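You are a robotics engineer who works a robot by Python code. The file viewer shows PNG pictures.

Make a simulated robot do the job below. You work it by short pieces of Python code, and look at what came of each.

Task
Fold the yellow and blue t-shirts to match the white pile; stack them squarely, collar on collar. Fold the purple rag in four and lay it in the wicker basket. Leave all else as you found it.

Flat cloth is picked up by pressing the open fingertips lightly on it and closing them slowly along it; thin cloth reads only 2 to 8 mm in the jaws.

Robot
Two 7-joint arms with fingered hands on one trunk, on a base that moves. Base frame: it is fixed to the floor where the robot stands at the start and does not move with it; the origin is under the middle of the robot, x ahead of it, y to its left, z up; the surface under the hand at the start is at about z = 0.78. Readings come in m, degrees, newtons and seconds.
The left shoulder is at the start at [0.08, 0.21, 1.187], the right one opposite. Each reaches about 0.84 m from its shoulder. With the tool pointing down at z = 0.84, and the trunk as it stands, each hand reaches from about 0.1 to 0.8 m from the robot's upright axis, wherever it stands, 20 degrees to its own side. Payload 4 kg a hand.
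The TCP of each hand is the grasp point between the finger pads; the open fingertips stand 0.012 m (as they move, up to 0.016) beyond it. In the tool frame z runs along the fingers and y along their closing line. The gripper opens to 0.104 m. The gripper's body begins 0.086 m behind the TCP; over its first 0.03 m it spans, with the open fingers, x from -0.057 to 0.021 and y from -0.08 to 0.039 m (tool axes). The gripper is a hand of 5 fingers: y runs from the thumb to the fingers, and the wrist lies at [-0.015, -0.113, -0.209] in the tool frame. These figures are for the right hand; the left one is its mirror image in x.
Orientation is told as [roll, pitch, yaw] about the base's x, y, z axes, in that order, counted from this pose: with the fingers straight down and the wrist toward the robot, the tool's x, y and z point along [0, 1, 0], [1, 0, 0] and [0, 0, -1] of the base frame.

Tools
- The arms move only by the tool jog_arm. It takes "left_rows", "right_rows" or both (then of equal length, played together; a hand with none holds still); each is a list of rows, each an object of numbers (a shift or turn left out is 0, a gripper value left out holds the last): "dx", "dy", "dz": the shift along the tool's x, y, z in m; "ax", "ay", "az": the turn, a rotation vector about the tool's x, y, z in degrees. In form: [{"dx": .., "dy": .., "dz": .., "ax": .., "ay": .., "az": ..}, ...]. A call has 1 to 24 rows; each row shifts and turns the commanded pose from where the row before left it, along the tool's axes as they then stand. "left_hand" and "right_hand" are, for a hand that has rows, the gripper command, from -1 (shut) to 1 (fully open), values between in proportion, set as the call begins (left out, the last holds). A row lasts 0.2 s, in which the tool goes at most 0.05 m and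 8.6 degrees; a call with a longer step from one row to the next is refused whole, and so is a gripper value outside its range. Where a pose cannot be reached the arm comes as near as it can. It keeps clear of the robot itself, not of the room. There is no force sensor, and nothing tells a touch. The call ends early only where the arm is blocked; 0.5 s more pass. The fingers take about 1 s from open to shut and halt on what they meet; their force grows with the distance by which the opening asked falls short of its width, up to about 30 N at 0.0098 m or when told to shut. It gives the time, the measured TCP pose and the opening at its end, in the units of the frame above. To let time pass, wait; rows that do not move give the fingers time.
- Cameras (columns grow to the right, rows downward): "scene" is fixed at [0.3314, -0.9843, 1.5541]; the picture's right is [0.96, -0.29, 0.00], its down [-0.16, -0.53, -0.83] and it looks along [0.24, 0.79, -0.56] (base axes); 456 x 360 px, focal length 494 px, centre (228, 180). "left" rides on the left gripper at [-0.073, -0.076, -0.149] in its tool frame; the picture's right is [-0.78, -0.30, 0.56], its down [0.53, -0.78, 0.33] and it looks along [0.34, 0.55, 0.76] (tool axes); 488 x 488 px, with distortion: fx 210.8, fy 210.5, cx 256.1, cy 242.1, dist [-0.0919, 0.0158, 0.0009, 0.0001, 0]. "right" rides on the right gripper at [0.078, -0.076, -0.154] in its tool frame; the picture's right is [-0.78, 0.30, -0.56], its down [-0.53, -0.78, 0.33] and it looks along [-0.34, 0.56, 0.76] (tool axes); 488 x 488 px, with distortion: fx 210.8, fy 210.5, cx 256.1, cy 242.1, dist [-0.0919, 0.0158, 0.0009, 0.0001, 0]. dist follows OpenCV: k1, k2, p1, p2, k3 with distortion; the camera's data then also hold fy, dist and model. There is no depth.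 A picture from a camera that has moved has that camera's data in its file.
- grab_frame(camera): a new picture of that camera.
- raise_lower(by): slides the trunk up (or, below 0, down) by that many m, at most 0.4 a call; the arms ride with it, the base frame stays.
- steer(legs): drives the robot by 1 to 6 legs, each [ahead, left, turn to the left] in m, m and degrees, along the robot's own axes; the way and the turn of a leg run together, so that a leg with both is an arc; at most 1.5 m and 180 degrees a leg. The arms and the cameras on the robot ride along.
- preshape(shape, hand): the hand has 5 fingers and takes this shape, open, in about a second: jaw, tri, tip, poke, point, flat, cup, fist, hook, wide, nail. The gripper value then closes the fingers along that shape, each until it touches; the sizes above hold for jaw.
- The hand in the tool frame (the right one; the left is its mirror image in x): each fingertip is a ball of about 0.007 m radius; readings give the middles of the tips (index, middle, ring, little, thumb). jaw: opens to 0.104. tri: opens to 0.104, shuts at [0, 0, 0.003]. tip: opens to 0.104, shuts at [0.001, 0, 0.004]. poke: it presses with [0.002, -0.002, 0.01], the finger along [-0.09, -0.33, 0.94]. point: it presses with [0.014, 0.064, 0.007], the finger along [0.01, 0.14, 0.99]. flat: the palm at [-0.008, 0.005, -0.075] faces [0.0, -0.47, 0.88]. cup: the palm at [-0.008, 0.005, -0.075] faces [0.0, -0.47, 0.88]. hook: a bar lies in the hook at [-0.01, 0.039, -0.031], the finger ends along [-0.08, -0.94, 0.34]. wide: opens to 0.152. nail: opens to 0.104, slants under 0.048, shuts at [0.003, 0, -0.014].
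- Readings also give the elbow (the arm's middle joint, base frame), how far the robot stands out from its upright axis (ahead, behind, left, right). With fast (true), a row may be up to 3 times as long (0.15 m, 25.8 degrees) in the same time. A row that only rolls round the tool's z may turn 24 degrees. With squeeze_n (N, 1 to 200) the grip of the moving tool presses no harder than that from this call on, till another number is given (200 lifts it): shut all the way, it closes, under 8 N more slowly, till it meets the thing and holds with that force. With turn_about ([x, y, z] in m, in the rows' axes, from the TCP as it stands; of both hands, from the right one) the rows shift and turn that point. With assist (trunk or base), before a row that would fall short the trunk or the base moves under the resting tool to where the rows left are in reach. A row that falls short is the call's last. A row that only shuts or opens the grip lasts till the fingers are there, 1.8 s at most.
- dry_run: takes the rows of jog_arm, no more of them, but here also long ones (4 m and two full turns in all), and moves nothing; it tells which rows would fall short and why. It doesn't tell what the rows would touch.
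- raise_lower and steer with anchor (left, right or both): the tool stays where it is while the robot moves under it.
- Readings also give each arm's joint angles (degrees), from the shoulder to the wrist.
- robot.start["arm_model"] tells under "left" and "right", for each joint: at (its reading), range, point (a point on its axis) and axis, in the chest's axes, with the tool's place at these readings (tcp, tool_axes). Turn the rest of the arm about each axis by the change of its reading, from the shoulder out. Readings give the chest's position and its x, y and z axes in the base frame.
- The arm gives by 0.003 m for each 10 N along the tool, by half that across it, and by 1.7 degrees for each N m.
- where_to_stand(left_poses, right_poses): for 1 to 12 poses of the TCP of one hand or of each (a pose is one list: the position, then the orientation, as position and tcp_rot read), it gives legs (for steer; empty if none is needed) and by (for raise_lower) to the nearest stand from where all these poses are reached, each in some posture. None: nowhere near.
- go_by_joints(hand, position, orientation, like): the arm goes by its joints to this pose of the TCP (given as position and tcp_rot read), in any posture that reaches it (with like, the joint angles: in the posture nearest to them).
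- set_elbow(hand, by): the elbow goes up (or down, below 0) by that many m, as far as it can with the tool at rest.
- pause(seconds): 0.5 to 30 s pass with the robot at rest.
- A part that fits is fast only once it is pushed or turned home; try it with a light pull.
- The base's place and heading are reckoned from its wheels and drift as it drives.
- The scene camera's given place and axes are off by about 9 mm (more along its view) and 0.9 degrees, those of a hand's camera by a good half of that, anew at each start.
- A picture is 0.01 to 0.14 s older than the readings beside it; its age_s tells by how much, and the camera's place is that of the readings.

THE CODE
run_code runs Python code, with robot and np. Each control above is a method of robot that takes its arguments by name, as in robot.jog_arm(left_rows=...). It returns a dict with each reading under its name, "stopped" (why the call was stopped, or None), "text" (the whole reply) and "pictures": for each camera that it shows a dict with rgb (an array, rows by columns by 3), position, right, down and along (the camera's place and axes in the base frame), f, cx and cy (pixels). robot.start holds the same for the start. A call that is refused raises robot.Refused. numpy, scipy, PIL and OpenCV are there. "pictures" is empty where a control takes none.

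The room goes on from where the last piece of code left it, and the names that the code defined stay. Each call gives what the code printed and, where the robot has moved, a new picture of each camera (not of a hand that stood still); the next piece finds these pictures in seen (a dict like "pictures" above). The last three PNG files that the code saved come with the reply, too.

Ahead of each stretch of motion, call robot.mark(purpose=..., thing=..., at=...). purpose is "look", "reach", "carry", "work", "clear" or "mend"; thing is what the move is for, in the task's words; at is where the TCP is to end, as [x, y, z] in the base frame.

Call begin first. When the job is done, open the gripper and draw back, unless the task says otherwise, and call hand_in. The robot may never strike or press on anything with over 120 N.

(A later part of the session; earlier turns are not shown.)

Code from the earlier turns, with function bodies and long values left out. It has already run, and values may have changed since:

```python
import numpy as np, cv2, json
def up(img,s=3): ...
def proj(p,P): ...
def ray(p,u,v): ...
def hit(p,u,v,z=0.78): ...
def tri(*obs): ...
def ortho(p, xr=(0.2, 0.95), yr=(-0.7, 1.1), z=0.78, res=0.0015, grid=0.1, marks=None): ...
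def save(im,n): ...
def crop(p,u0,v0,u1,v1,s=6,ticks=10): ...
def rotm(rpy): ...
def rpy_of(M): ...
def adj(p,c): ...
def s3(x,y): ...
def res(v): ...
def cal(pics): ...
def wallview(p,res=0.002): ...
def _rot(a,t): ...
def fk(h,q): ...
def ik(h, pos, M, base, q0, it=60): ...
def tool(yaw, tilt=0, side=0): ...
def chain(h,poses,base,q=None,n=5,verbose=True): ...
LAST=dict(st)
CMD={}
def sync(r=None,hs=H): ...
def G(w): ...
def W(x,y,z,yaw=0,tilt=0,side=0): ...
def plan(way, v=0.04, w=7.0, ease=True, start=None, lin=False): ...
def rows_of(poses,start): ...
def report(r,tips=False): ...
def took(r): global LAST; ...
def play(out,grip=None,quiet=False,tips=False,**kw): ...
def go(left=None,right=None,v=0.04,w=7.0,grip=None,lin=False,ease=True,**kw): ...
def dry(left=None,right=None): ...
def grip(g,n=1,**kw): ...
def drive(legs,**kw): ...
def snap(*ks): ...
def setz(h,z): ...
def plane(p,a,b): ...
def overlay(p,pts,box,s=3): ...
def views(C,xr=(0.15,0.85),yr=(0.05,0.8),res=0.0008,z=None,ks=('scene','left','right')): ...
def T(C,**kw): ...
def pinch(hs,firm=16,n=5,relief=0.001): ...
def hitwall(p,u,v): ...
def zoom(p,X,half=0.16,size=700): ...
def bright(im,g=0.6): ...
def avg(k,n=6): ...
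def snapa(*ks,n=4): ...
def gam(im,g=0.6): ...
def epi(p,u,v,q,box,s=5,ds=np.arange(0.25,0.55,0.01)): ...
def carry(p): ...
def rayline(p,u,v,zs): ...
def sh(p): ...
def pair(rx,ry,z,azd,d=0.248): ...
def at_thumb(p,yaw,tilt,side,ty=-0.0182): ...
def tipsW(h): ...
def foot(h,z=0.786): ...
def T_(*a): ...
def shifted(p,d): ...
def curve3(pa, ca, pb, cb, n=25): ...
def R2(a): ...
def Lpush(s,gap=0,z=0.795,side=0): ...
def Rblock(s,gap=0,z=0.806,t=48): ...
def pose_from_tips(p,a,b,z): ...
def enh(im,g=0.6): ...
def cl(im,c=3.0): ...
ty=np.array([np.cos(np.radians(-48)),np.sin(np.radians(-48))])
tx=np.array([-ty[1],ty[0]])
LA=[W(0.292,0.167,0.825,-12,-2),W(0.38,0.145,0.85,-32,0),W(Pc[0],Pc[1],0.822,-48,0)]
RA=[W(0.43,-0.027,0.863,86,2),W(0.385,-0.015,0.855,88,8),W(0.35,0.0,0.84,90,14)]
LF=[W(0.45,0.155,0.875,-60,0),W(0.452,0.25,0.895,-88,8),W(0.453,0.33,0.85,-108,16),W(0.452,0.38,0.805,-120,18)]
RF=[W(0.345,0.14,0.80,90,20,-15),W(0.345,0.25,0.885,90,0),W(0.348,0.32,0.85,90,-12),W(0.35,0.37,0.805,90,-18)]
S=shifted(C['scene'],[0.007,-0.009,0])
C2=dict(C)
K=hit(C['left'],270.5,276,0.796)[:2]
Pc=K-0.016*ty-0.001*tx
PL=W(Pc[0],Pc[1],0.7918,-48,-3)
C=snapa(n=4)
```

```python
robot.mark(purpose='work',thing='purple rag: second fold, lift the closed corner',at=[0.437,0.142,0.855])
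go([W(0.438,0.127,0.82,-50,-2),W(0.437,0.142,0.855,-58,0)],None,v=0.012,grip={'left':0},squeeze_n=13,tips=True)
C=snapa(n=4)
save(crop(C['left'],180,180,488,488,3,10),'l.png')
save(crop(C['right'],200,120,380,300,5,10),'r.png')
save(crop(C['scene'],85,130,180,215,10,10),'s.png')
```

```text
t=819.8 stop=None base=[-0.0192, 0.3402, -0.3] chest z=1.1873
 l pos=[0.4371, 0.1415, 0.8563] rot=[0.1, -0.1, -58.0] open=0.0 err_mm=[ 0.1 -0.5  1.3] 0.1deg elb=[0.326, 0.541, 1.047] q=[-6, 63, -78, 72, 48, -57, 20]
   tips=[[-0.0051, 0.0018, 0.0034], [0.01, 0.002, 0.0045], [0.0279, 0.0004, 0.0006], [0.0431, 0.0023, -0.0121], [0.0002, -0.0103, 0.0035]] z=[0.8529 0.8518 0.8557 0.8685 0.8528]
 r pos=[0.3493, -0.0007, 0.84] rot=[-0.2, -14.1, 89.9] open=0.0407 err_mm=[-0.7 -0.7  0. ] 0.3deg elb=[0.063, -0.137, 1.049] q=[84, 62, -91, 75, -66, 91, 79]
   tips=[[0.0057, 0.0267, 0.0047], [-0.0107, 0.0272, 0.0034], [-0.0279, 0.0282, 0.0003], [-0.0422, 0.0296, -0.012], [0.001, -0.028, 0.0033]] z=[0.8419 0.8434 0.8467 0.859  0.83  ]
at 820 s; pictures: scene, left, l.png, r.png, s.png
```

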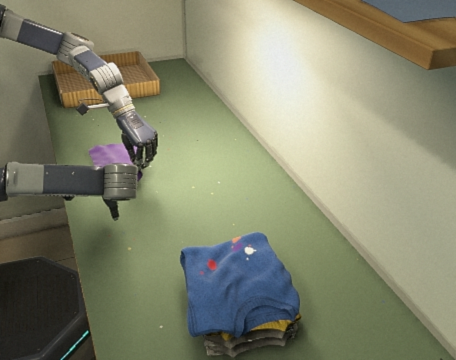

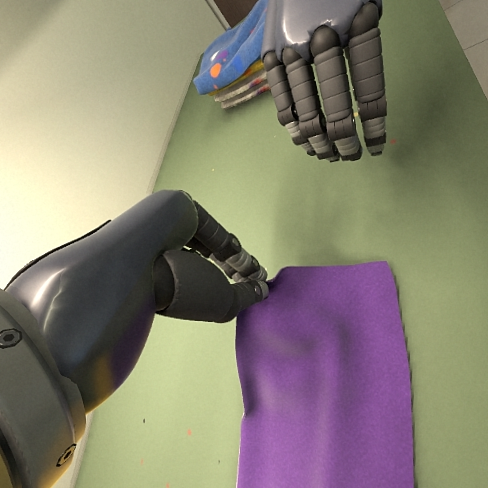

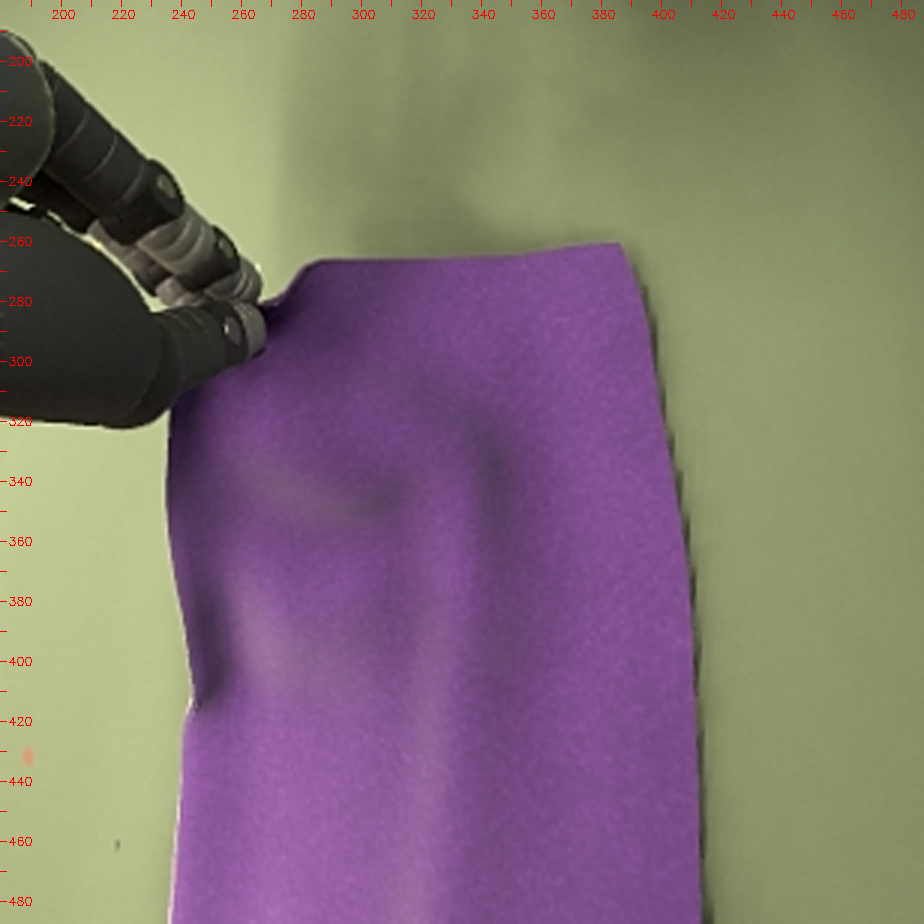

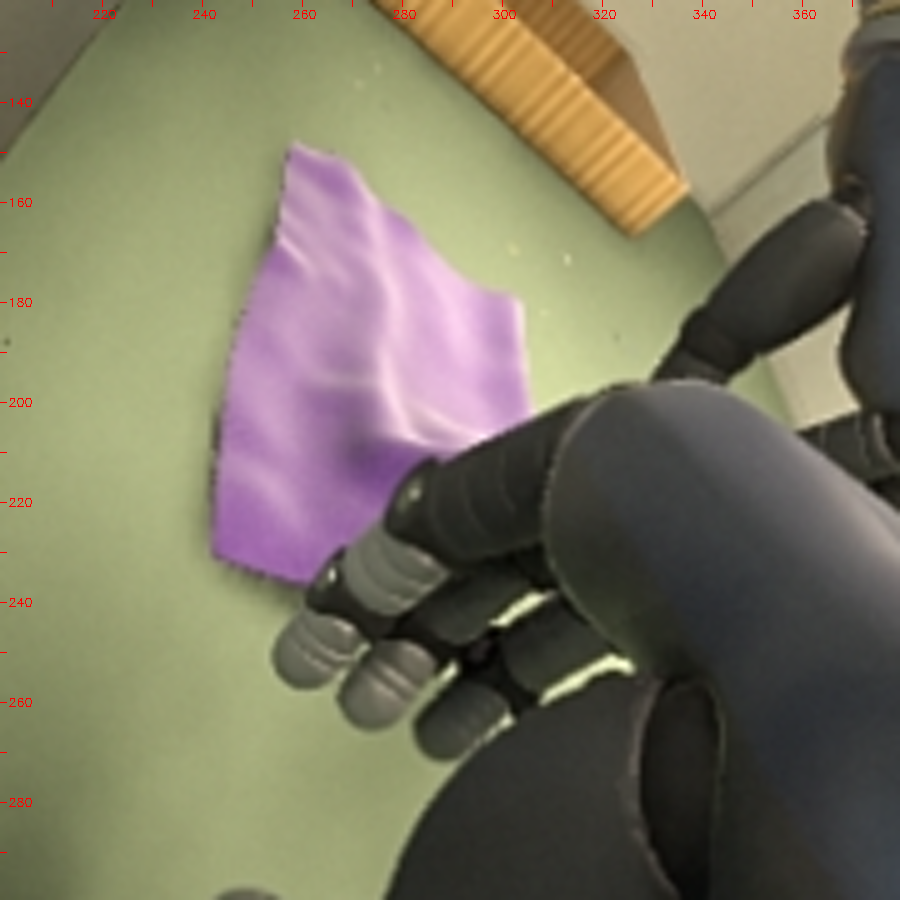

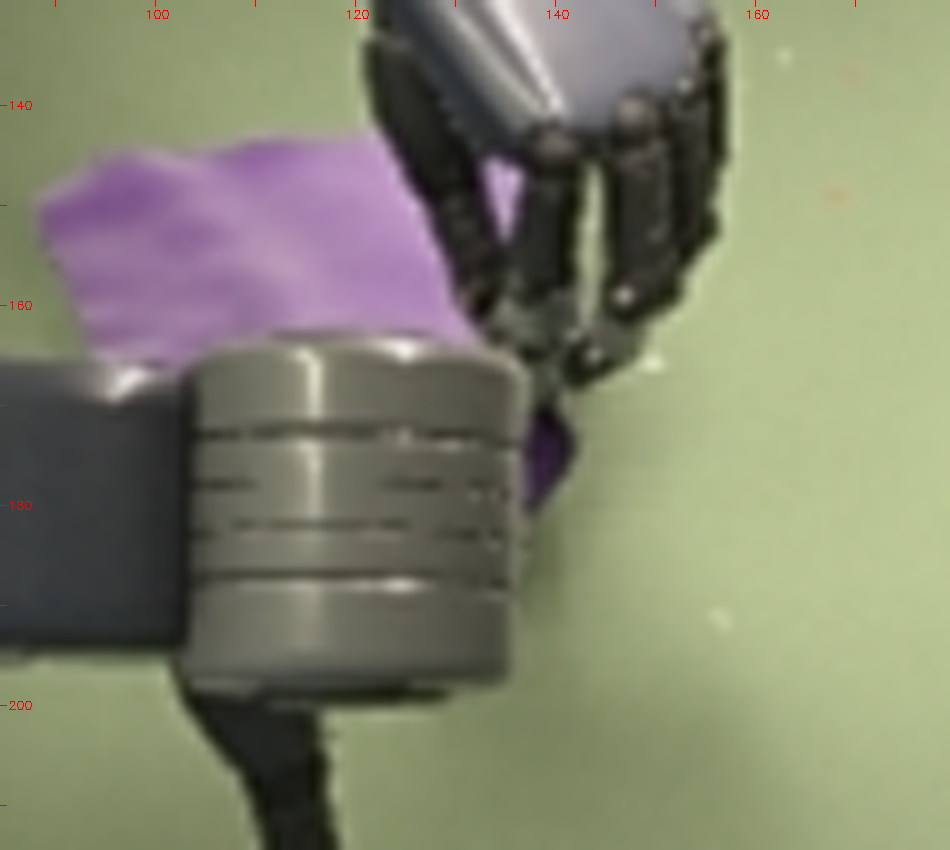

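```python
print('A',T(C,l=(385,261),r=(242,230)))
X=curve3(C['right'],[(246,232),(250,234),(255,235.3),(260,236)],C['left'],[(385,261),(370,261.5),(350,264.5),(330,266),(300,266),(285,267)])
for uv in [(350,264.5),(330,266),(310,266),(295,266),(285,267),(275,278)]:
    print(uv,[tuple(map(float,hit(C['left'],*uv,z)[:2].round(3))) for z in (0.79,0.81,0.83,0.85)])
print('kink',hit(C['left'],244,415,0.785))
save(ortho(C['left'],(0.28,0.50),(0.06,0.42),0.785,0.0003,0.02),'o.png')
save(ortho(C['right'],(0.28,0.50),(0.06,0.42),0.785,0.0003,0.02),'o2.png')
```

```text
A (array([0.344 , 0.1061, 0.7853]), [0.0016, 0.0016])
(246, 232) [373.4 261.4] [0.352 0.107 0.786] 0.0
(250, 234) [365.9 262.1] [0.359 0.108 0.786] 0.0001
(255, 235.3) [356.9 263.5] [0.367 0.11  0.788] 0.0
(260, 236) [348.9 264.6] [0.373 0.112 0.791] 0.0
(350, 264.5) [(0.373, 0.111), (0.368, 0.116), (0.364, 0.121), (0.36, 0.126)]
(330, 266) [(0.392, 0.113), (0.386, 0.118), (0.38, 0.122), (0.374, 0.127)]
(310, 266) [(0.413, 0.113), (0.405, 0.118), (0.397, 0.123), (0.389, 0.127)]
(295, 266) [(0.43, 0.114), (0.421, 0.118), (0.411, 0.123), (0.402, 0.128)]
(285, 267) [(0.443, 0.115), (0.432, 0.12), (0.421, 0.124), (0.41, 0.129)]
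(275, 278) [(0.454, 0.128), (0.442, 0.132), (0.43, 0.135), (0.418, 0.138)]
kink [0.47104533 0.2778291  0.785     ]
at 820 s; pictures: o.png, o2.png
```

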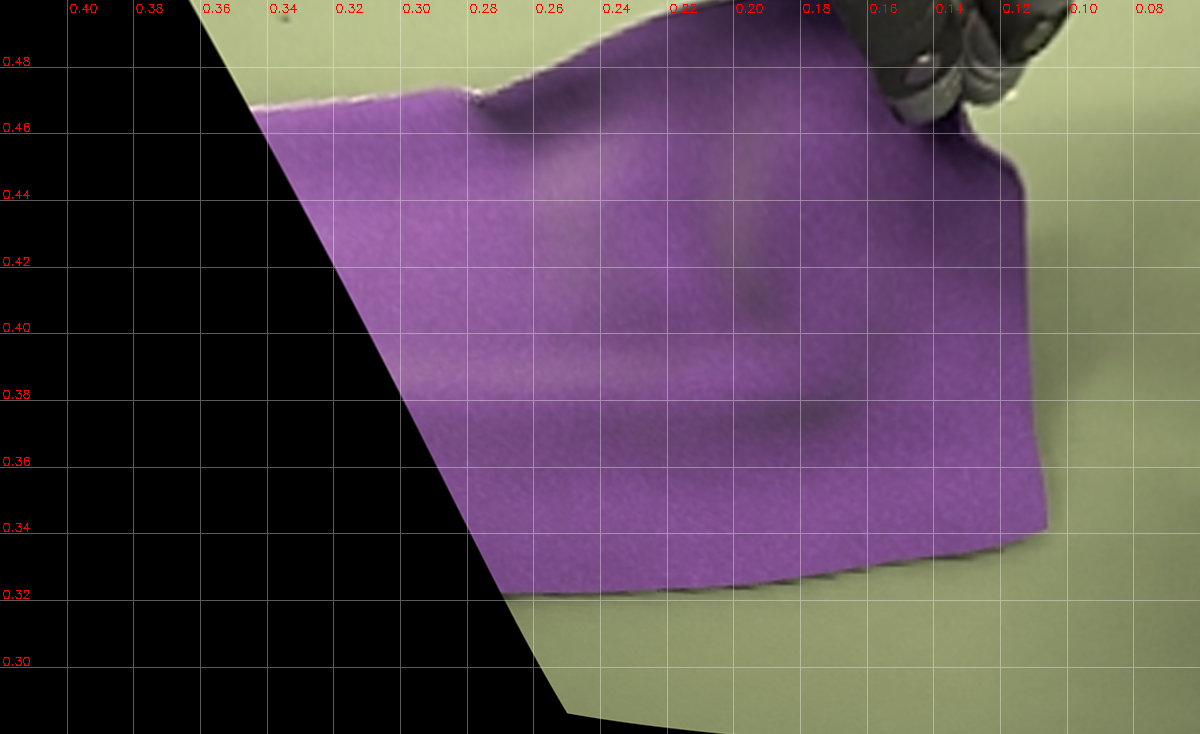

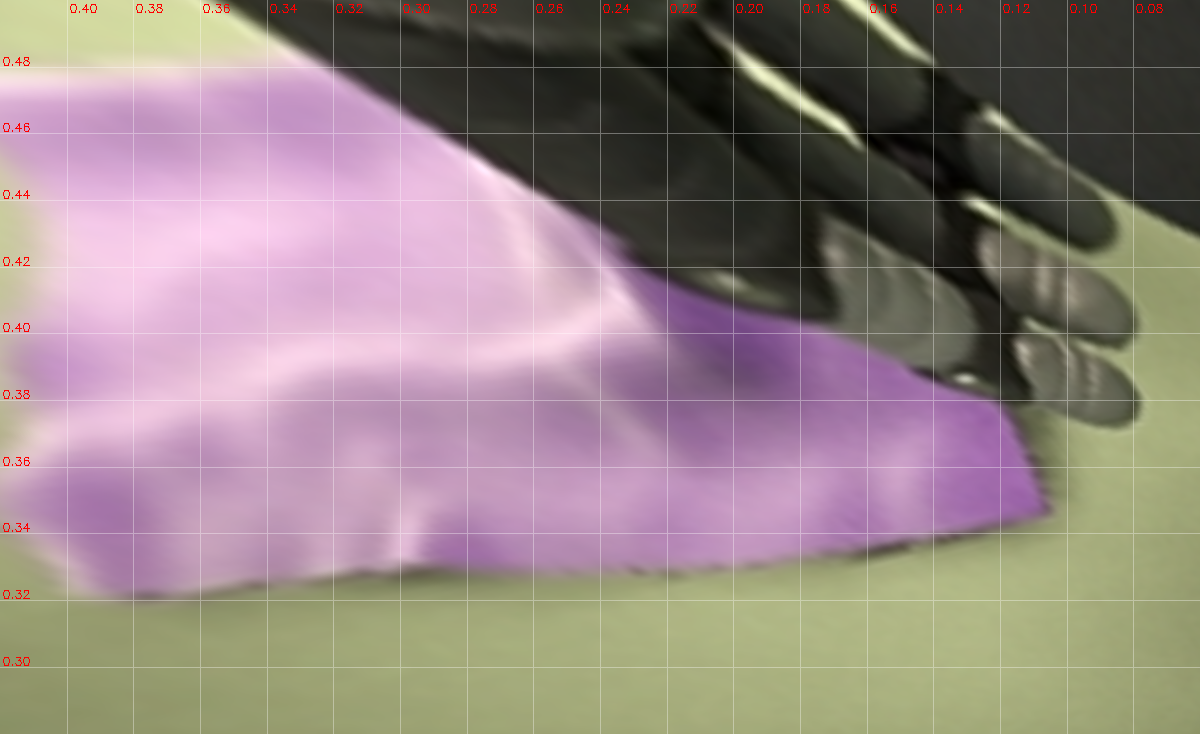

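```python
LA=[W(0.439,0.15,0.858,-64,4),W(0.442,0.158,0.862,-70,8)]
RA=[W(0.365,0.045,0.835,90,24,-14),W(0.385,0.10,0.816,90,33,-25)]
dry(LA+[LA[-1]],RA+[W(0.386,0.139,0.8115,90,33,-25)])
print(chain('right',[(0.349,0,0.84,90,14,0),(0.365,0.045,0.835,90,24,-14),(0.385,0.10,0.816,90,33,-25),(0.386,0.139,0.8115,90,33,-25),(0.36,0.19,0.86,90,15,-10),(0.355,0.26,0.885,90,0,-5),(0.355,0.37,0.805,90,-18,0)],(-0.019,0.34,-0.3,1.187),[84, 62, -91, 75, -66, 91, 79]))
```

```text
every row is in reach
left fingertips at the last pose, as now bent (base frame): [[0.438, 0.154, 0.86], [0.452, 0.159, 0.859], [0.468, 0.167, 0.864], [0.482, 0.172, 0.876], [0.439, 0.166, 0.858]]
right fingertips at the last pose, as now bent (base frame): [[0.382, 0.164, 0.821], [0.397, 0.16, 0.827], [0.412, 0.156, 0.836], [0.419, 0.148, 0.852], [0.387, 0.116, 0.794]]
r [ 0.35  0.    0.84 90.   14.    0.  ] err 0.000 [ 85.  62. -91.  75. -66.  91.  79.] elb [ 0.07 -0.14  1.05] wr [ 0.36 -0.16  1.02]
r [  0.36   0.04   0.84  90.    24.   -14.  ] err 0.000 [ 92.  52. -91.  80. -65.  85.  70.] elb [ 0.03 -0.1   1.  ] wr [ 0.33 -0.14  0.98]
r [  0.38   0.1    0.82  90.    33.   -25.  ] err 0.000 [ 98.  39. -94.  80. -65.  79.  61.] elb [ 0.02 -0.06  0.96] wr [ 0.31 -0.1   0.92]
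r [  0.39   0.14   0.81  90.    33.   -25.  ] err 0.000 [100.  36. -98.  85. -69.  74.  63.] elb [ 0.01 -0.04  0.95] wr [ 0.31 -0.06  0.91]
r [  0.36   0.19   0.86  90.    15.   -10.  ] err 0.000 [ 83.  51. -98. 105. -83.  67. 102.] elb [ 0.07 -0.11  1.  ] wr [0.34 0.03 1.03]
r [ 0.36  0.26  0.88 90.    0.   -5.  ] err 0.000 [ 57.  61. -93. 112. -99.  66. 139.] elb [ 0.19 -0.1   1.04] wr [0.35 0.15 1.09]
r [  0.36   0.37   0.8   90.   -18.     0.  ] err 0.000 [  17.   62.  -94.   90. -113.   68.  164.] elb [0.31 0.03 1.05] wr [0.37 0.33 1.04]
[  16.91614155   61.56718427  -93.97615272   90.46275382 -113.20193447
   68.41830202  163.95863381]
at 820 s; pictures: scene
```

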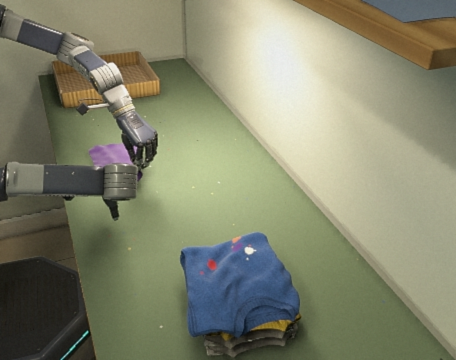

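```python
robot.mark(purpose='reach',thing='purple rag: the open corner of its right end',at=[0.385,0.10,0.816])
go(LA,RA,v=[0.025,0.018],w=6,grip={'right':0.05},tips=True)
print(LAST['text'][-700:])
C=snapa(n=5)
save(crop(C['left'],180,140,488,448,3,10),'l.png')
save(crop(C['right'],160,130,380,360,4,10),'r.png')
save(crop(C['scene'],85,130,180,215,10,10),'s.png')
```

```text
t=822.3 stop=None base=[-0.0192, 0.3402, -0.3] chest z=1.1873
 l pos=[0.4421, 0.1574, 0.8629] rot=[-0.1, -8.0, -70.0] open=0.0 err_mm=[ 0.1 -0.6  0.9] 0.1deg elb=[0.315, 0.583, 1.031] q=[3, 59, -78, 76, 58, -47, -1]
   tips=[[-0.0051, 0.0018, 0.0034], [0.01, 0.002, 0.0045], [0.0279, 0.0004, 0.0006], [0.0431, 0.0023, -0.0121], [0.0002, -0.0103, 0.0035]] z=[0.8598 0.8587 0.8623 0.8751 0.858 ]
 r pos=[0.3847, 0.0989, 0.8162] rot=[-25.0, -33.0, 89.7] open=0.0488 err_mm=[-0.3 -1.1  0.2] 0.3deg elb=[0.012, -0.057, 0.957] q=[98, 40, -94, 80, -64, 78, 61]
   tips=[[0.0058, 0.032, 0.004], [-0.0113, 0.0322, 0.0037], [-0.0283, 0.0331, 0.0016], [-0.0419, 0.0339, -0.0114], [0.0001, -0.0325, 0.0027]] z=[0.8285 0.8349 0.843  0.8582 0.7964]
p_rot: [-25.0, -33.0, 89.7]
right_opening: 0.0488
right_shape: jaw
right_fingertips: [[0.0058, 0.032, 0.004], [-0.0113, 0.0322, 0.0037], [-0.0283, 0.0331, 0.0016], [-0.0419, 0.0339, -0.0114], [0.0001, -0.0325, 0.0027]]
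right_joint angles: [97.6, 39.5, -94.0, 80.4, -64.5, 77.8, 61.2]
right_elbow: [0.012, -0.057, 0.957]
left joints allow a turn about the tool's z of: [90.0, -150.0]
right joints allow a turn about the tool's z of: [70.0, -200.0]
trunk travel left (down, up): [-0.562, 0.278]
robot x, y, heading: [-0.0192, 0.3402, -0.3]
stands out: [0.53, 0.27, 0.31, 0.49]
chest position: [-0.0183, 0.339, 1.1873]
chest axes: [[1.0, -0.0056, -0.0022], [0.0056, 1.0, 0.0012], [0.0022, -0.0012, 1.0]]
at 823 s; pictures: scene, right, left, l.png, r.png, s.png
```

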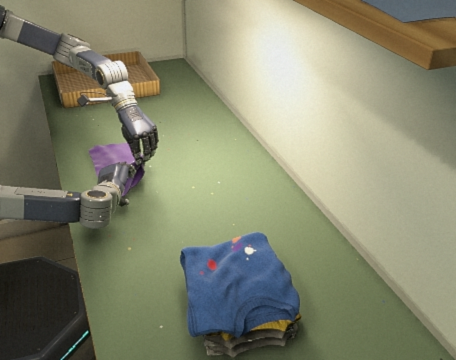

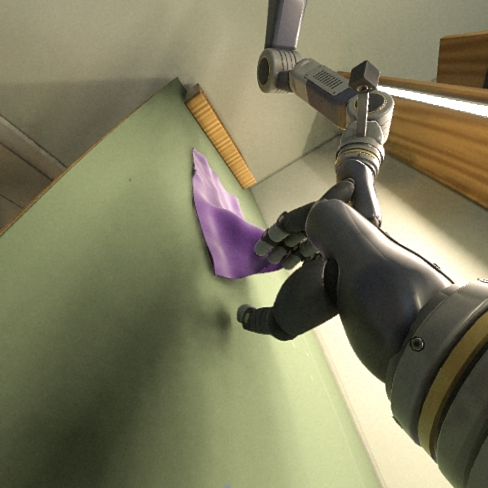

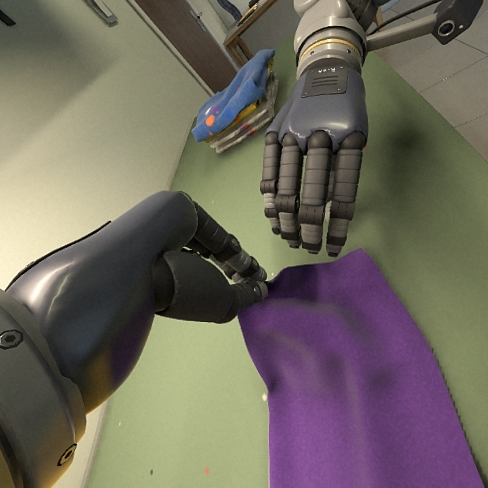

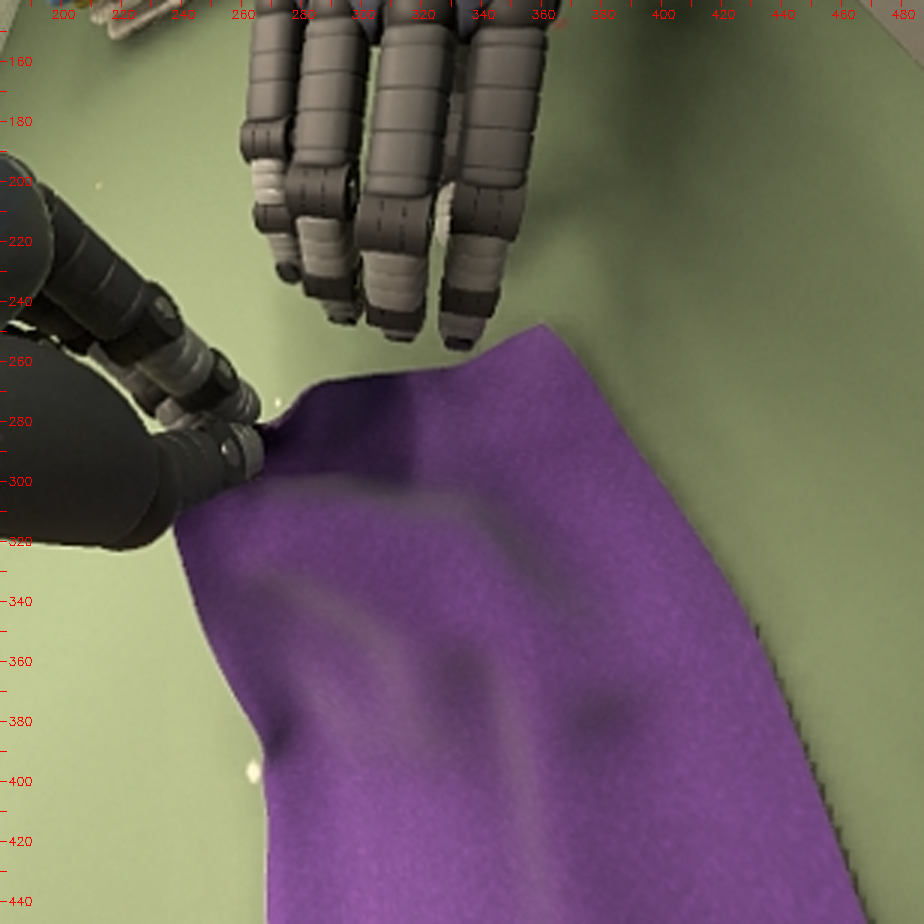

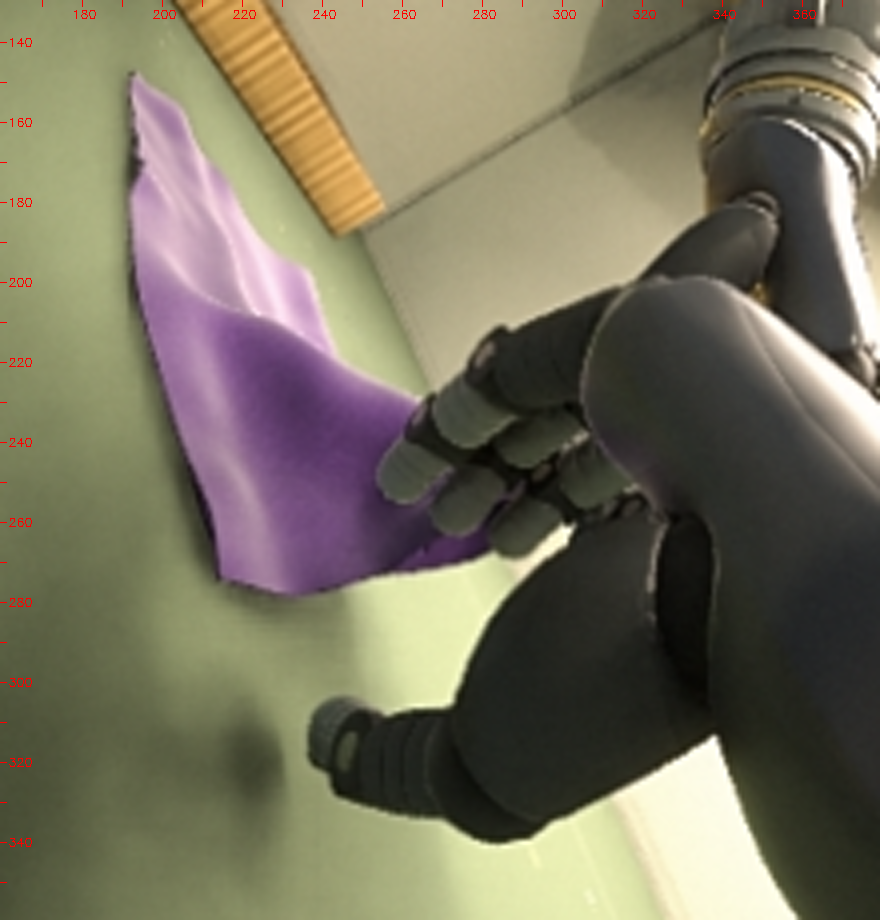

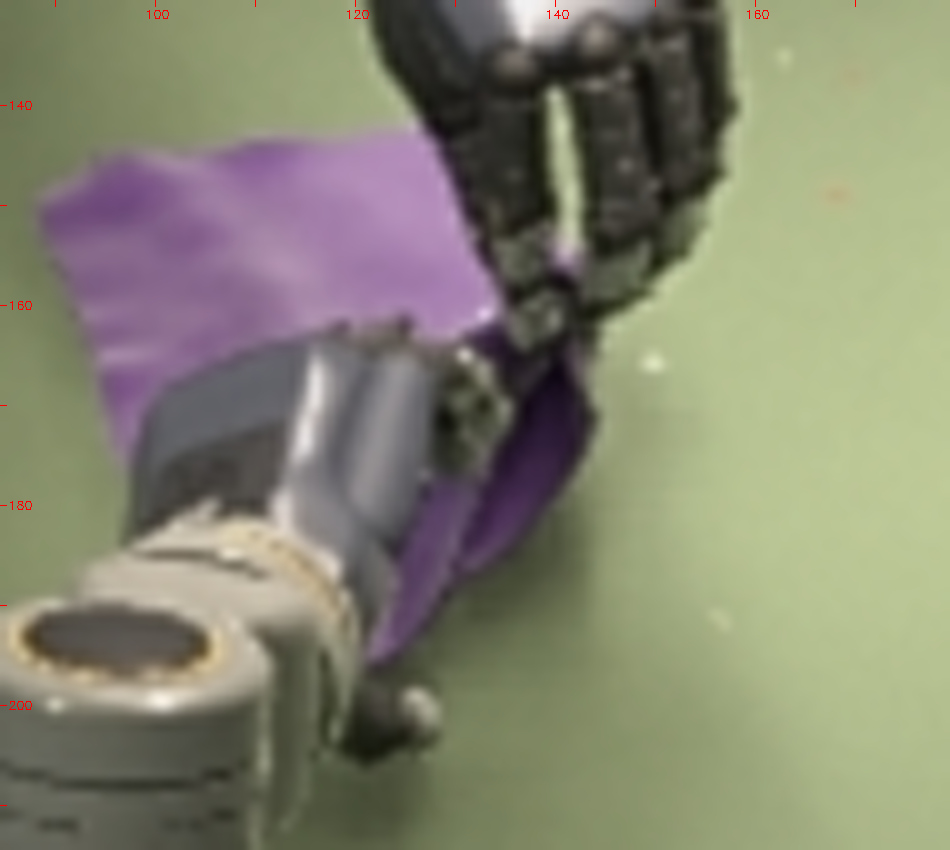

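```python
S=shifted(C['scene'],[0.007,-0.009,0]); C2=dict(C); C2['scene']=S
print('A',T(C,l=(360,247),r=(214,274)))
X=curve3(C['right'],[(222,276),(232,278),(241,276),(250,273.5),(258,269.5),(265,266)],C['left'],[(360,247),(345,254),(330,261),(315,264),(285,267),(278,274),(268,281)])
X=curve3(C['right'],[(232,278),(241,276),(250,273.5),(260,272),(270,270.5),(280,268.5)],S,[(122,196),(126,193),(130,187.5),(135,184),(140,179),(144,172),(142,165)])
save(cl(crop(C['right'],200,230,300,320,9,10),2),'r.png')
save(cl(crop(C['scene'],110,150,160,205,16,10),2),'s.png')
```

```text
A (array([0.3657, 0.1091, 0.785 ]), [0.0014, 0.0014])
(222, 276) [345.8 253.6] [0.379 0.114 0.786] 0.0
(232, 278) [332.5 259.8] [0.393 0.12  0.789] 0.0001
(241, 276) [323.3 262.3] [0.401 0.123 0.796] 0.0
(250, 273.5) [314.3 264.1] [0.408 0.127 0.804] 0.0
(258, 269.5) [307.3 264.8] [0.412 0.13  0.813] 0.0
(265, 266) [300.8 265.4] [0.416 0.133 0.821] 0.0
(232, 278) [127.9 190.3] [0.409 0.135 0.781] 0.0
(241, 276) [131.8 186.3] [0.421 0.143 0.788] 0.0
(250, 273.5) [138.4 180.6] [0.442 0.159 0.792] 0.0
(260, 272) [141.6 176.2] [0.452 0.162 0.802] 0.0
(270, 270.5) [143.9 172.2] [0.459 0.163 0.814] 0.0001
(280, 268.5) [143.2 169.1] [0.458 0.156 0.829] 0.0001
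at 823 s; pictures: r.png, s.png
```

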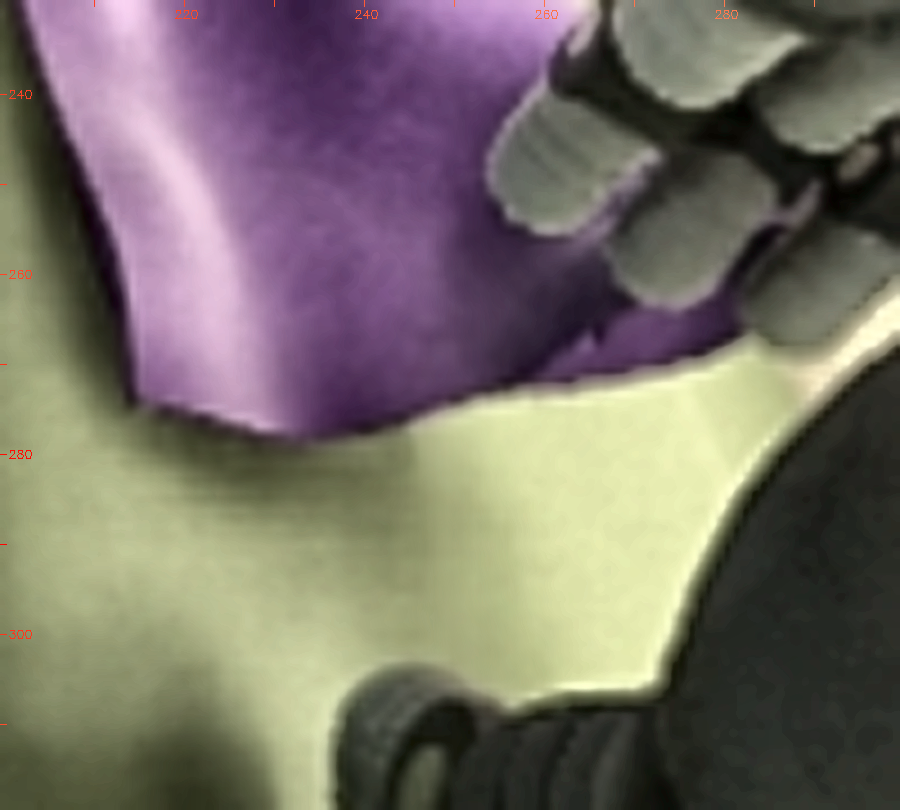

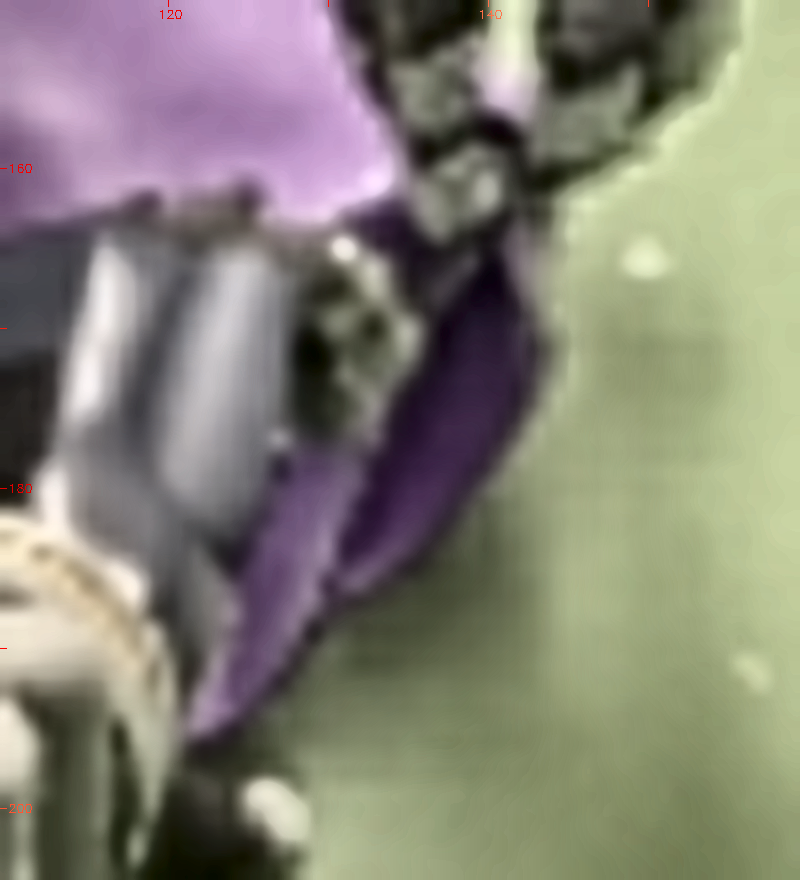

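```python
def handpts(g):
    # right hand, tool frame: list of capsules (a,b,r); g = tip offset
    caps=[]
    for xt,xk,dz in ((0.006,0.012,0),(-0.011,-0.008,0),(-0.028,-0.027,-0.003),(-0.043,-0.045,-0.015)):
        tip=np.array([xt,g,0.004+dz]); dip=tip+[0,0.012,-0.010]; pip=np.array([(2*xt+xk)/3,g*0.85+0.030,-0.030+dz*0.8]); mcp=np.array([xk,0.030,-0.092])
        caps+=[(tip,dip,0.008),(dip,pip,0.009),(pip,mcp,0.010),(mcp,np.array([-0.015+0.4*(xk+0.015),-0.045,-0.15]),0.016)]
    tip=np.array([0,-g,0.003]); ip=np.array([0,-g-0.004,-0.02]); mp=np.array([0.002,-0.6*g-0.026,-0.055]); cm=np.array([0.002,-0.025,-0.105])
    caps+=[(tip,ip,0.009),(ip,mp,0.011),(mp,cm,0.019)]
    caps+=[(np.array([-0.015,-0.05,-0.15]),np.array([-0.015,-0.113,-0.209]),0.04)]
    c=np.array([0.078,-0.076,-0.154]); caps+=[(c-0.012*np.array([-0.34,0.56,0.76]),c-0.015*np.array([-0.34,0.56,0.76]),0.022),(c-0.015*np.array([-0.34,0.56,0.76]),np.array([0.015,-0.08,-0.18]),0.008)]
    return caps
def hw(h,pose,g):
    p,M=pose; m=np.array([-1,1,1]) if h=='left' else np.ones(3); P=[];Rr=[]
    for a,b,r in handpts(g):
        for t in np.linspace(0,1,7): P.append(p+M@((a+(b-a)*t)*m)); Rr.append(r)
    return np.array(P),np.array(Rr)
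def clear(pl,gl,pr,gr):
    A,ra=hw('left',pl,gl); B,rb=hw('right',pr,gr)
    D=np.linalg.norm(A[:,None]-B[None],axis=2)-ra[:,None]-rb[None]; i,j=np.unravel_index(D.argmin(),D.shape)
    return round(float(D.min()),3),'Lcap',int(i//7),'Rcap',int(j//7),'R low',[(int(k),round(float((B[:,2]-rb)[k*7:k*7+7].min()),3)) for k in np.argsort([(B[:,2]-rb)[k*7:k*7+7].min() for k in range(len(B)//7)])[:3]]
def overlay(p,items,s=2):
    im=crop(p,0,0,p['rgb'].shape[1],p['rgb'].shape[0],s,0)
    for h,pose,g in items:
        P,r=hw(h,pose,g); uv=proj(p,P); d=(P-np.array(p['position']))@np.array(p['along'])
        for q,rr,dd in zip(uv,r,d):
            if dd>0.03: cv2.circle(im,(int((q[0]+.5)*s),int((q[1]+.5)*s)),max(1,int(rr/dd*p['f']*s)),(255,0,0) if h=='right' else (0,255,255),1)
    return im
save(overlay(C['left'],[('right',CMD['right'],0.032),('left',CMD['left'],0.006)]),'l.png')
save(overlay(S,[('right',CMD['right'],0.032),('left',CMD['left'],0.006)],5)[450:1200,300:1000],'s.png')
print(clear(CMD['left'],0.006,CMD['right'],0.032))
```

```text
(0.017, 'Lcap', 1, 'Rcap', 13, 'R low', [(16, 0.787), (17, 0.801), (18, 0.813)])
at 823 s; pictures: l.png, s.png
```

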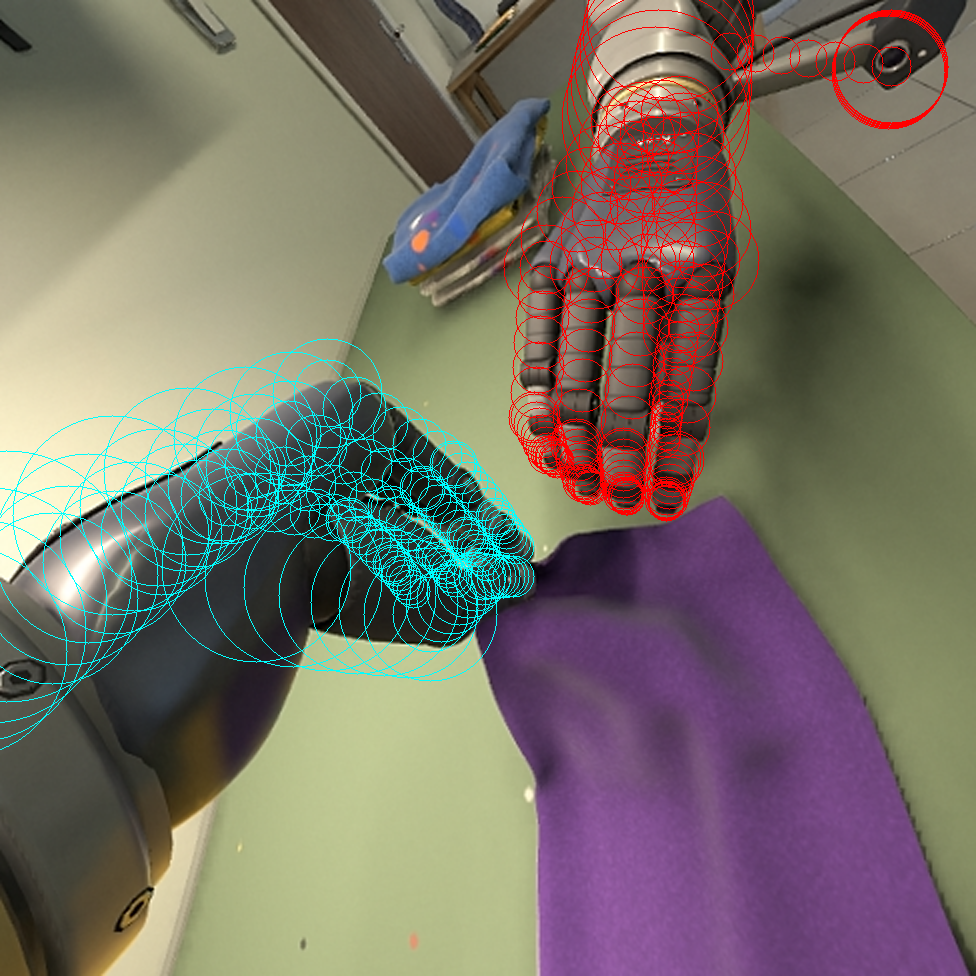

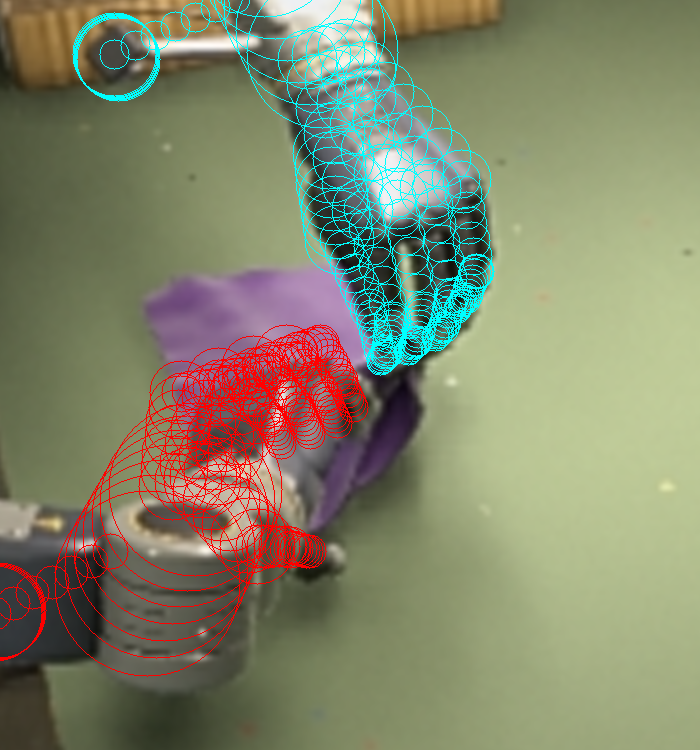

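```python
tR=tipsW('right'); tL=tipsW('left')
for nm,P,uv in (('Rthumb',tR[4],(126.2,200.8)),('Lindex',tL[0],(138,162))):
    h_=hit(C['scene'],*uv,P[2]); print(nm,P.round(3),(P-h_).round(4))
S=shifted(C['scene'],[0.0,-0.006,0]); C2['scene']=S
print('A by scene',hit(S,121.5,196,0.785))
X=curve3(C['right'],[(241,276),(250,273.5),(260,272),(270,270.5),(280,268.5)],S,[(122,196),(126,193),(130,187.5),(135,184),(140,179),(144,172),(142,165)])
print('top')
X=curve3(C['left'],[(330,261),(315,264),(300,265),(285,267)],S,[(122,196),(126,193),(130,187),(131.5,180),(134,174),(137,168),(140,164)])
```

```text
Rthumb [0.386 0.073 0.796] [-0.0051 -0.0032  0.    ]
Lindex [0.438 0.154 0.86 ] [ 0.0004 -0.0011  0.    ]
A by scene [0.38221532 0.11098437 0.785     ]
(241, 276) [129.5 188.2] [0.406 0.128 0.794] 0.0
(250, 273.5) [136.2 182.8] [0.427 0.145 0.797] 0.0
(260, 272) [140.5 178.2] [0.44  0.151 0.806] 0.0001
(270, 270.5) [142.8 174.1] [0.448 0.152 0.817] 0.0
(280, 268.5) [143.6 170.6] [0.45 0.15 0.83] 0.0001
top
(330, 261) [126.4 192.4] [0.396 0.12  0.788] 0.0001
(315, 264) [130.1 186.4] [0.408 0.126 0.801] 0.0
(300, 265) [132.1 178.5] [0.416 0.133 0.821] 0.0
(285, 267) [134.7 172.6] [0.425 0.138 0.835] 0.0001
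at 823 s; pictures: none, as the robot has not moved
```

```python
def byThumb(x,y,z,yaw,tilt,side,g=0.0325):
    M=tool(yaw,tilt,side); return (np.array([x,y,z])-M@np.array([0,-g,0.003]),M)
def tipsAt(P,g=0.0325): return [(P[0]+P[1]@np.array(t)).round(3).tolist() for t in ([0.006,g,0.004],[-0.011,g,0.004],[-0.028,g,0.001],[-0.043,g+.002,-0.012])]
for yaw,tilt,side in [(135,25,-35),(150,20,-40),(150,25,-45),(165,20,-45),(165,15,-50),(180,15,-50)]:
    P=byThumb(0.438,0.166,0.7905,yaw,tilt,side)
    print(yaw,tilt,side,P[0].round(3),clear(CMD['left'],0.006,P,0.0325),tipsAt(P))
    dry(None,[byThumb(0.42,0.10,0.795,yaw,tilt,side),P])
```

```text
135 25 -35 [0.417 0.185 0.806] (-0.008, 'Lcap', 2, 'Rcap', 15, 'R low', [(16, 0.781), (17, 0.795), (0, 0.806)]) [[0.392, 0.206, 0.814], [0.405, 0.213, 0.823], [0.417, 0.218, 0.834], [0.425, 0.217, 0.852]]
every row is in reach
right fingertips at the last pose, as now bent (base frame): [[0.392, 0.205, 0.814], [0.405, 0.212, 0.823], [0.417, 0.217, 0.835], [0.424, 0.215, 0.852], [0.438, 0.165, 0.791]]
150 20 -40 [0.411 0.179 0.804] (-0.002, 'Lcap', 2, 'Rcap', 15, 'R low', [(16, 0.781), (17, 0.795), (0, 0.8)]) [[0.382, 0.194, 0.808], [0.392, 0.203, 0.819], [0.401, 0.211, 0.831], [0.407, 0.211, 0.85]]
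every row is in reach
right fingertips at the last pose, as now bent (base frame): [[0.382, 0.193, 0.808], [0.392, 0.202, 0.819], [0.4, 0.21, 0.832], [0.406, 0.209, 0.85], [0.438, 0.165, 0.791]]
150 25 -45 [0.412 0.178 0.806] (0.0, 'Lcap', 2, 'Rcap', 15, 'R low', [(16, 0.781), (17, 0.793), (20, 0.801)]) [[0.383, 0.193, 0.813], [0.394, 0.201, 0.824], [0.404, 0.207, 0.837], [0.41, 0.205, 0.856]]
every row is in reach
right fingertips at the last pose, as now bent (base frame): [[0.384, 0.193, 0.814], [0.394, 0.2, 0.824], [0.403, 0.206, 0.838], [0.41, 0.203, 0.855], [0.438, 0.165, 0.791]]
165 20 -45 [0.409 0.172 0.804] (-0.003, 'Lcap', 2, 'Rcap', 15, 'R low', [(16, 0.781), (17, 0.793), (0, 0.8)]) [[0.376, 0.179, 0.808], [0.384, 0.189, 0.819], [0.391, 0.198, 0.833], [0.396, 0.198, 0.852]]
every row is in reach
right fingertips at the last pose, as now bent (base frame): [[0.377, 0.178, 0.808], [0.384, 0.189, 0.82], [0.39, 0.197, 0.833], [0.396, 0.196, 0.851], [0.438, 0.165, 0.791]]
165 15 -50 [0.408 0.172 0.801] (0.011, 'Lcap', 2, 'Rcap', 15, 'R low', [(16, 0.781), (17, 0.793), (0, 0.794)]) [[0.375, 0.18, 0.802], [0.381, 0.189, 0.815], [0.387, 0.197, 0.829], [0.39, 0.195, 0.849]]
every row is in reach
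right fingertips at the last pose, as now bent (base frame): [[0.376, 0.179, 0.802], [0.382, 0.188, 0.815], [0.387, 0.196, 0.83], [0.39, 0.194, 0.848], [0.438, 0.165, 0.791]]
180 15 -50 [0.407 0.164 0.801] (0.002, 'Lcap', 2, 'Rcap', 15, 'R low', [(16, 0.781), (17, 0.793), (0, 0.794)]) [[0.374, 0.163, 0.802], [0.377, 0.174, 0.815], [0.381, 0.182, 0.829], [0.384, 0.182, 0.849]]
every row is in reach
right fingertips at the last pose, as now bent (base frame): [[0.374, 0.162, 0.802], [0.378, 0.173, 0.815], [0.38, 0.182, 0.83], [0.384, 0.181, 0.848], [0.438, 0.165, 0.791]]
at 823 s; pictures: scene
```

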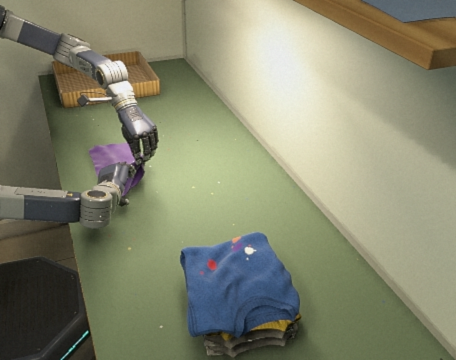

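```python
L1=W(0.443,0.16,0.869,-80,26)
print(clear(L1,0.006,CMD['right'],0.0325))
for yaw,tilt,side in [(135,25,-42),(140,22,-45),(150,20,-45),(150,20,-50),(160,18,-48)]:
    P=byThumb(0.438,0.166,0.7905,yaw,tilt,side)
    print(yaw,tilt,side,P[0].round(3),clear(L1,0.006,P,0.0325),tipsAt(P))
```

```text
(0.021, 'Lcap', 1, 'Rcap', 13, 'R low', [(16, 0.787), (17, 0.8), (18, 0.813)])
135 25 -42 [0.416 0.185 0.806] (0.002, 'Lcap', 2, 'Rcap', 15, 'R low', [(16, 0.781), (17, 0.793), (18, 0.804)]) [[0.392, 0.206, 0.814], [0.405, 0.212, 0.824], [0.416, 0.215, 0.836], [0.422, 0.213, 0.855]]
140 22 -45 [0.414 0.183 0.805] (0.009, 'Lcap', 2, 'Rcap', 15, 'R low', [(16, 0.781), (17, 0.793), (0, 0.802)]) [[0.388, 0.203, 0.81], [0.399, 0.21, 0.821], [0.41, 0.214, 0.835], [0.415, 0.211, 0.854]]
150 20 -45 [0.411 0.179 0.804] (0.008, 'Lcap', 2, 'Rcap', 15, 'R low', [(16, 0.781), (17, 0.793), (0, 0.8)]) [[0.382, 0.194, 0.808], [0.391, 0.203, 0.819], [0.401, 0.209, 0.833], [0.406, 0.208, 0.852]]
150 20 -50 [0.411 0.179 0.803] (0.016, 'Lcap', 2, 'Rcap', 15, 'R low', [(16, 0.781), (17, 0.792), (20, 0.793)]) [[0.382, 0.195, 0.808], [0.391, 0.202, 0.82], [0.4, 0.207, 0.834], [0.404, 0.204, 0.853]]
160 18 -48 [0.409 0.174 0.802] (0.011, 'Lcap', 2, 'Rcap', 15, 'R low', [(16, 0.781), (17, 0.793), (0, 0.798)]) [[0.377, 0.185, 0.806], [0.385, 0.194, 0.818], [0.392, 0.201, 0.832], [0.396, 0.2, 0.851]]
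at 823 s; pictures: none, as the robot has not moved
```

```python
L1=W(0.443,0.161,0.873,-80,26)
LA=[W(0.4425,0.16,0.869,-76,19),L1]
RA=[byThumb(0.412,0.08,0.798,115,28,-35),byThumb(0.44,0.116,0.7935,142,22,-45)]
out=plan({'left':LA,'right':RA},0.02,6)
print([clear(a,0.006,b,0.0325)[0] for a,b in zip(out['left'],out['right'])],min(clear(a,0.006,b,0.0325)[-1][0][1] for a,b in zip(out['left'],out['right'])))
print(clear(L1,0.006,byThumb(0.44,0.164,0.7905,142,22,-45),0.0325))
dry(LA,RA)
```

```text
[0.016, 0.015, 0.014, 0.014, 0.013, 0.01, 0.009, 0.01, 0.012] 0.784
(0.008, 'Lcap', 2, 'Rcap', 15, 'R low', [(16, 0.781), (17, 0.793), (0, 0.802)])
every row is in reach
left fingertips at the last pose, as now bent (base frame): [[0.439, 0.156, 0.872], [0.453, 0.159, 0.871], [0.47, 0.166, 0.874], [0.485, 0.172, 0.886], [0.442, 0.168, 0.866]]
right fingertips at the last pose, as now bent (base frame): [[0.389, 0.15, 0.813], [0.4, 0.157, 0.824], [0.409, 0.162, 0.838], [0.415, 0.159, 0.856], [0.44, 0.115, 0.794]]
at 823 s; pictures: scene
```

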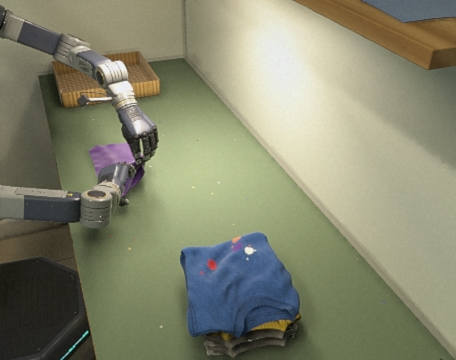

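```python
robot.mark(purpose='reach',thing='purple rag: get the thumb under both layers of its right end',at=[float(v) for v in RA[-1][0]])
play(out,tips=True)
C=snapa(n=5); S=shifted(C['scene'],[0.0,-0.006,0]); C2=dict(C); C2['scene']=S
save(crop(C['left'],180,140,488,448,3,10),'l.png')
save(crop(C['right'],150,150,350,360,4,10),'r.png')
save(crop(C['scene'],85,130,180,215,10,10),'s.png')
```

```text
t=825.0 stop=None base=[-0.0192, 0.3402, -0.3] chest z=1.1869
 l pos=[0.4427, 0.1604, 0.8742] rot=[-0.1, -26.0, -80.0] open=0.0 err_mm=[-0.3 -0.6  1.2] 0.1deg elb=[0.279, 0.619, 0.992] q=[13, 50, -77, 77, 83, -35, -39]
   tips=[[-0.0054, 0.0011, 0.0037], [0.0106, 0.0009, 0.0049], [0.0279, 0.0004, 0.0006], [0.0431, 0.0023, -0.0121], [0.0012, -0.0099, 0.0039]] z=[0.8714 0.8702 0.8738 0.886  0.8664]
 r pos=[0.4154, 0.1311, 0.808] rot=[-45.1, -22.1, 141.9] open=0.0488 err_mm=[-0.2 -1.3  0.4] 0.2deg elb=[0.169, -0.077, 0.999] q=[56, 52, -82, 50, -58, 102, 22]
   tips=[[0.0058, 0.032, 0.004], [-0.0113, 0.0322, 0.0037], [-0.0283, 0.0331, 0.0016], [-0.0419, 0.0339, -0.0114], [0.0001, -0.0325, 0.0027]] z=[0.8136 0.8251 0.838  0.8557 0.7939]
at 825 s; pictures: scene, right, left, l.png, r.png, s.png
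```

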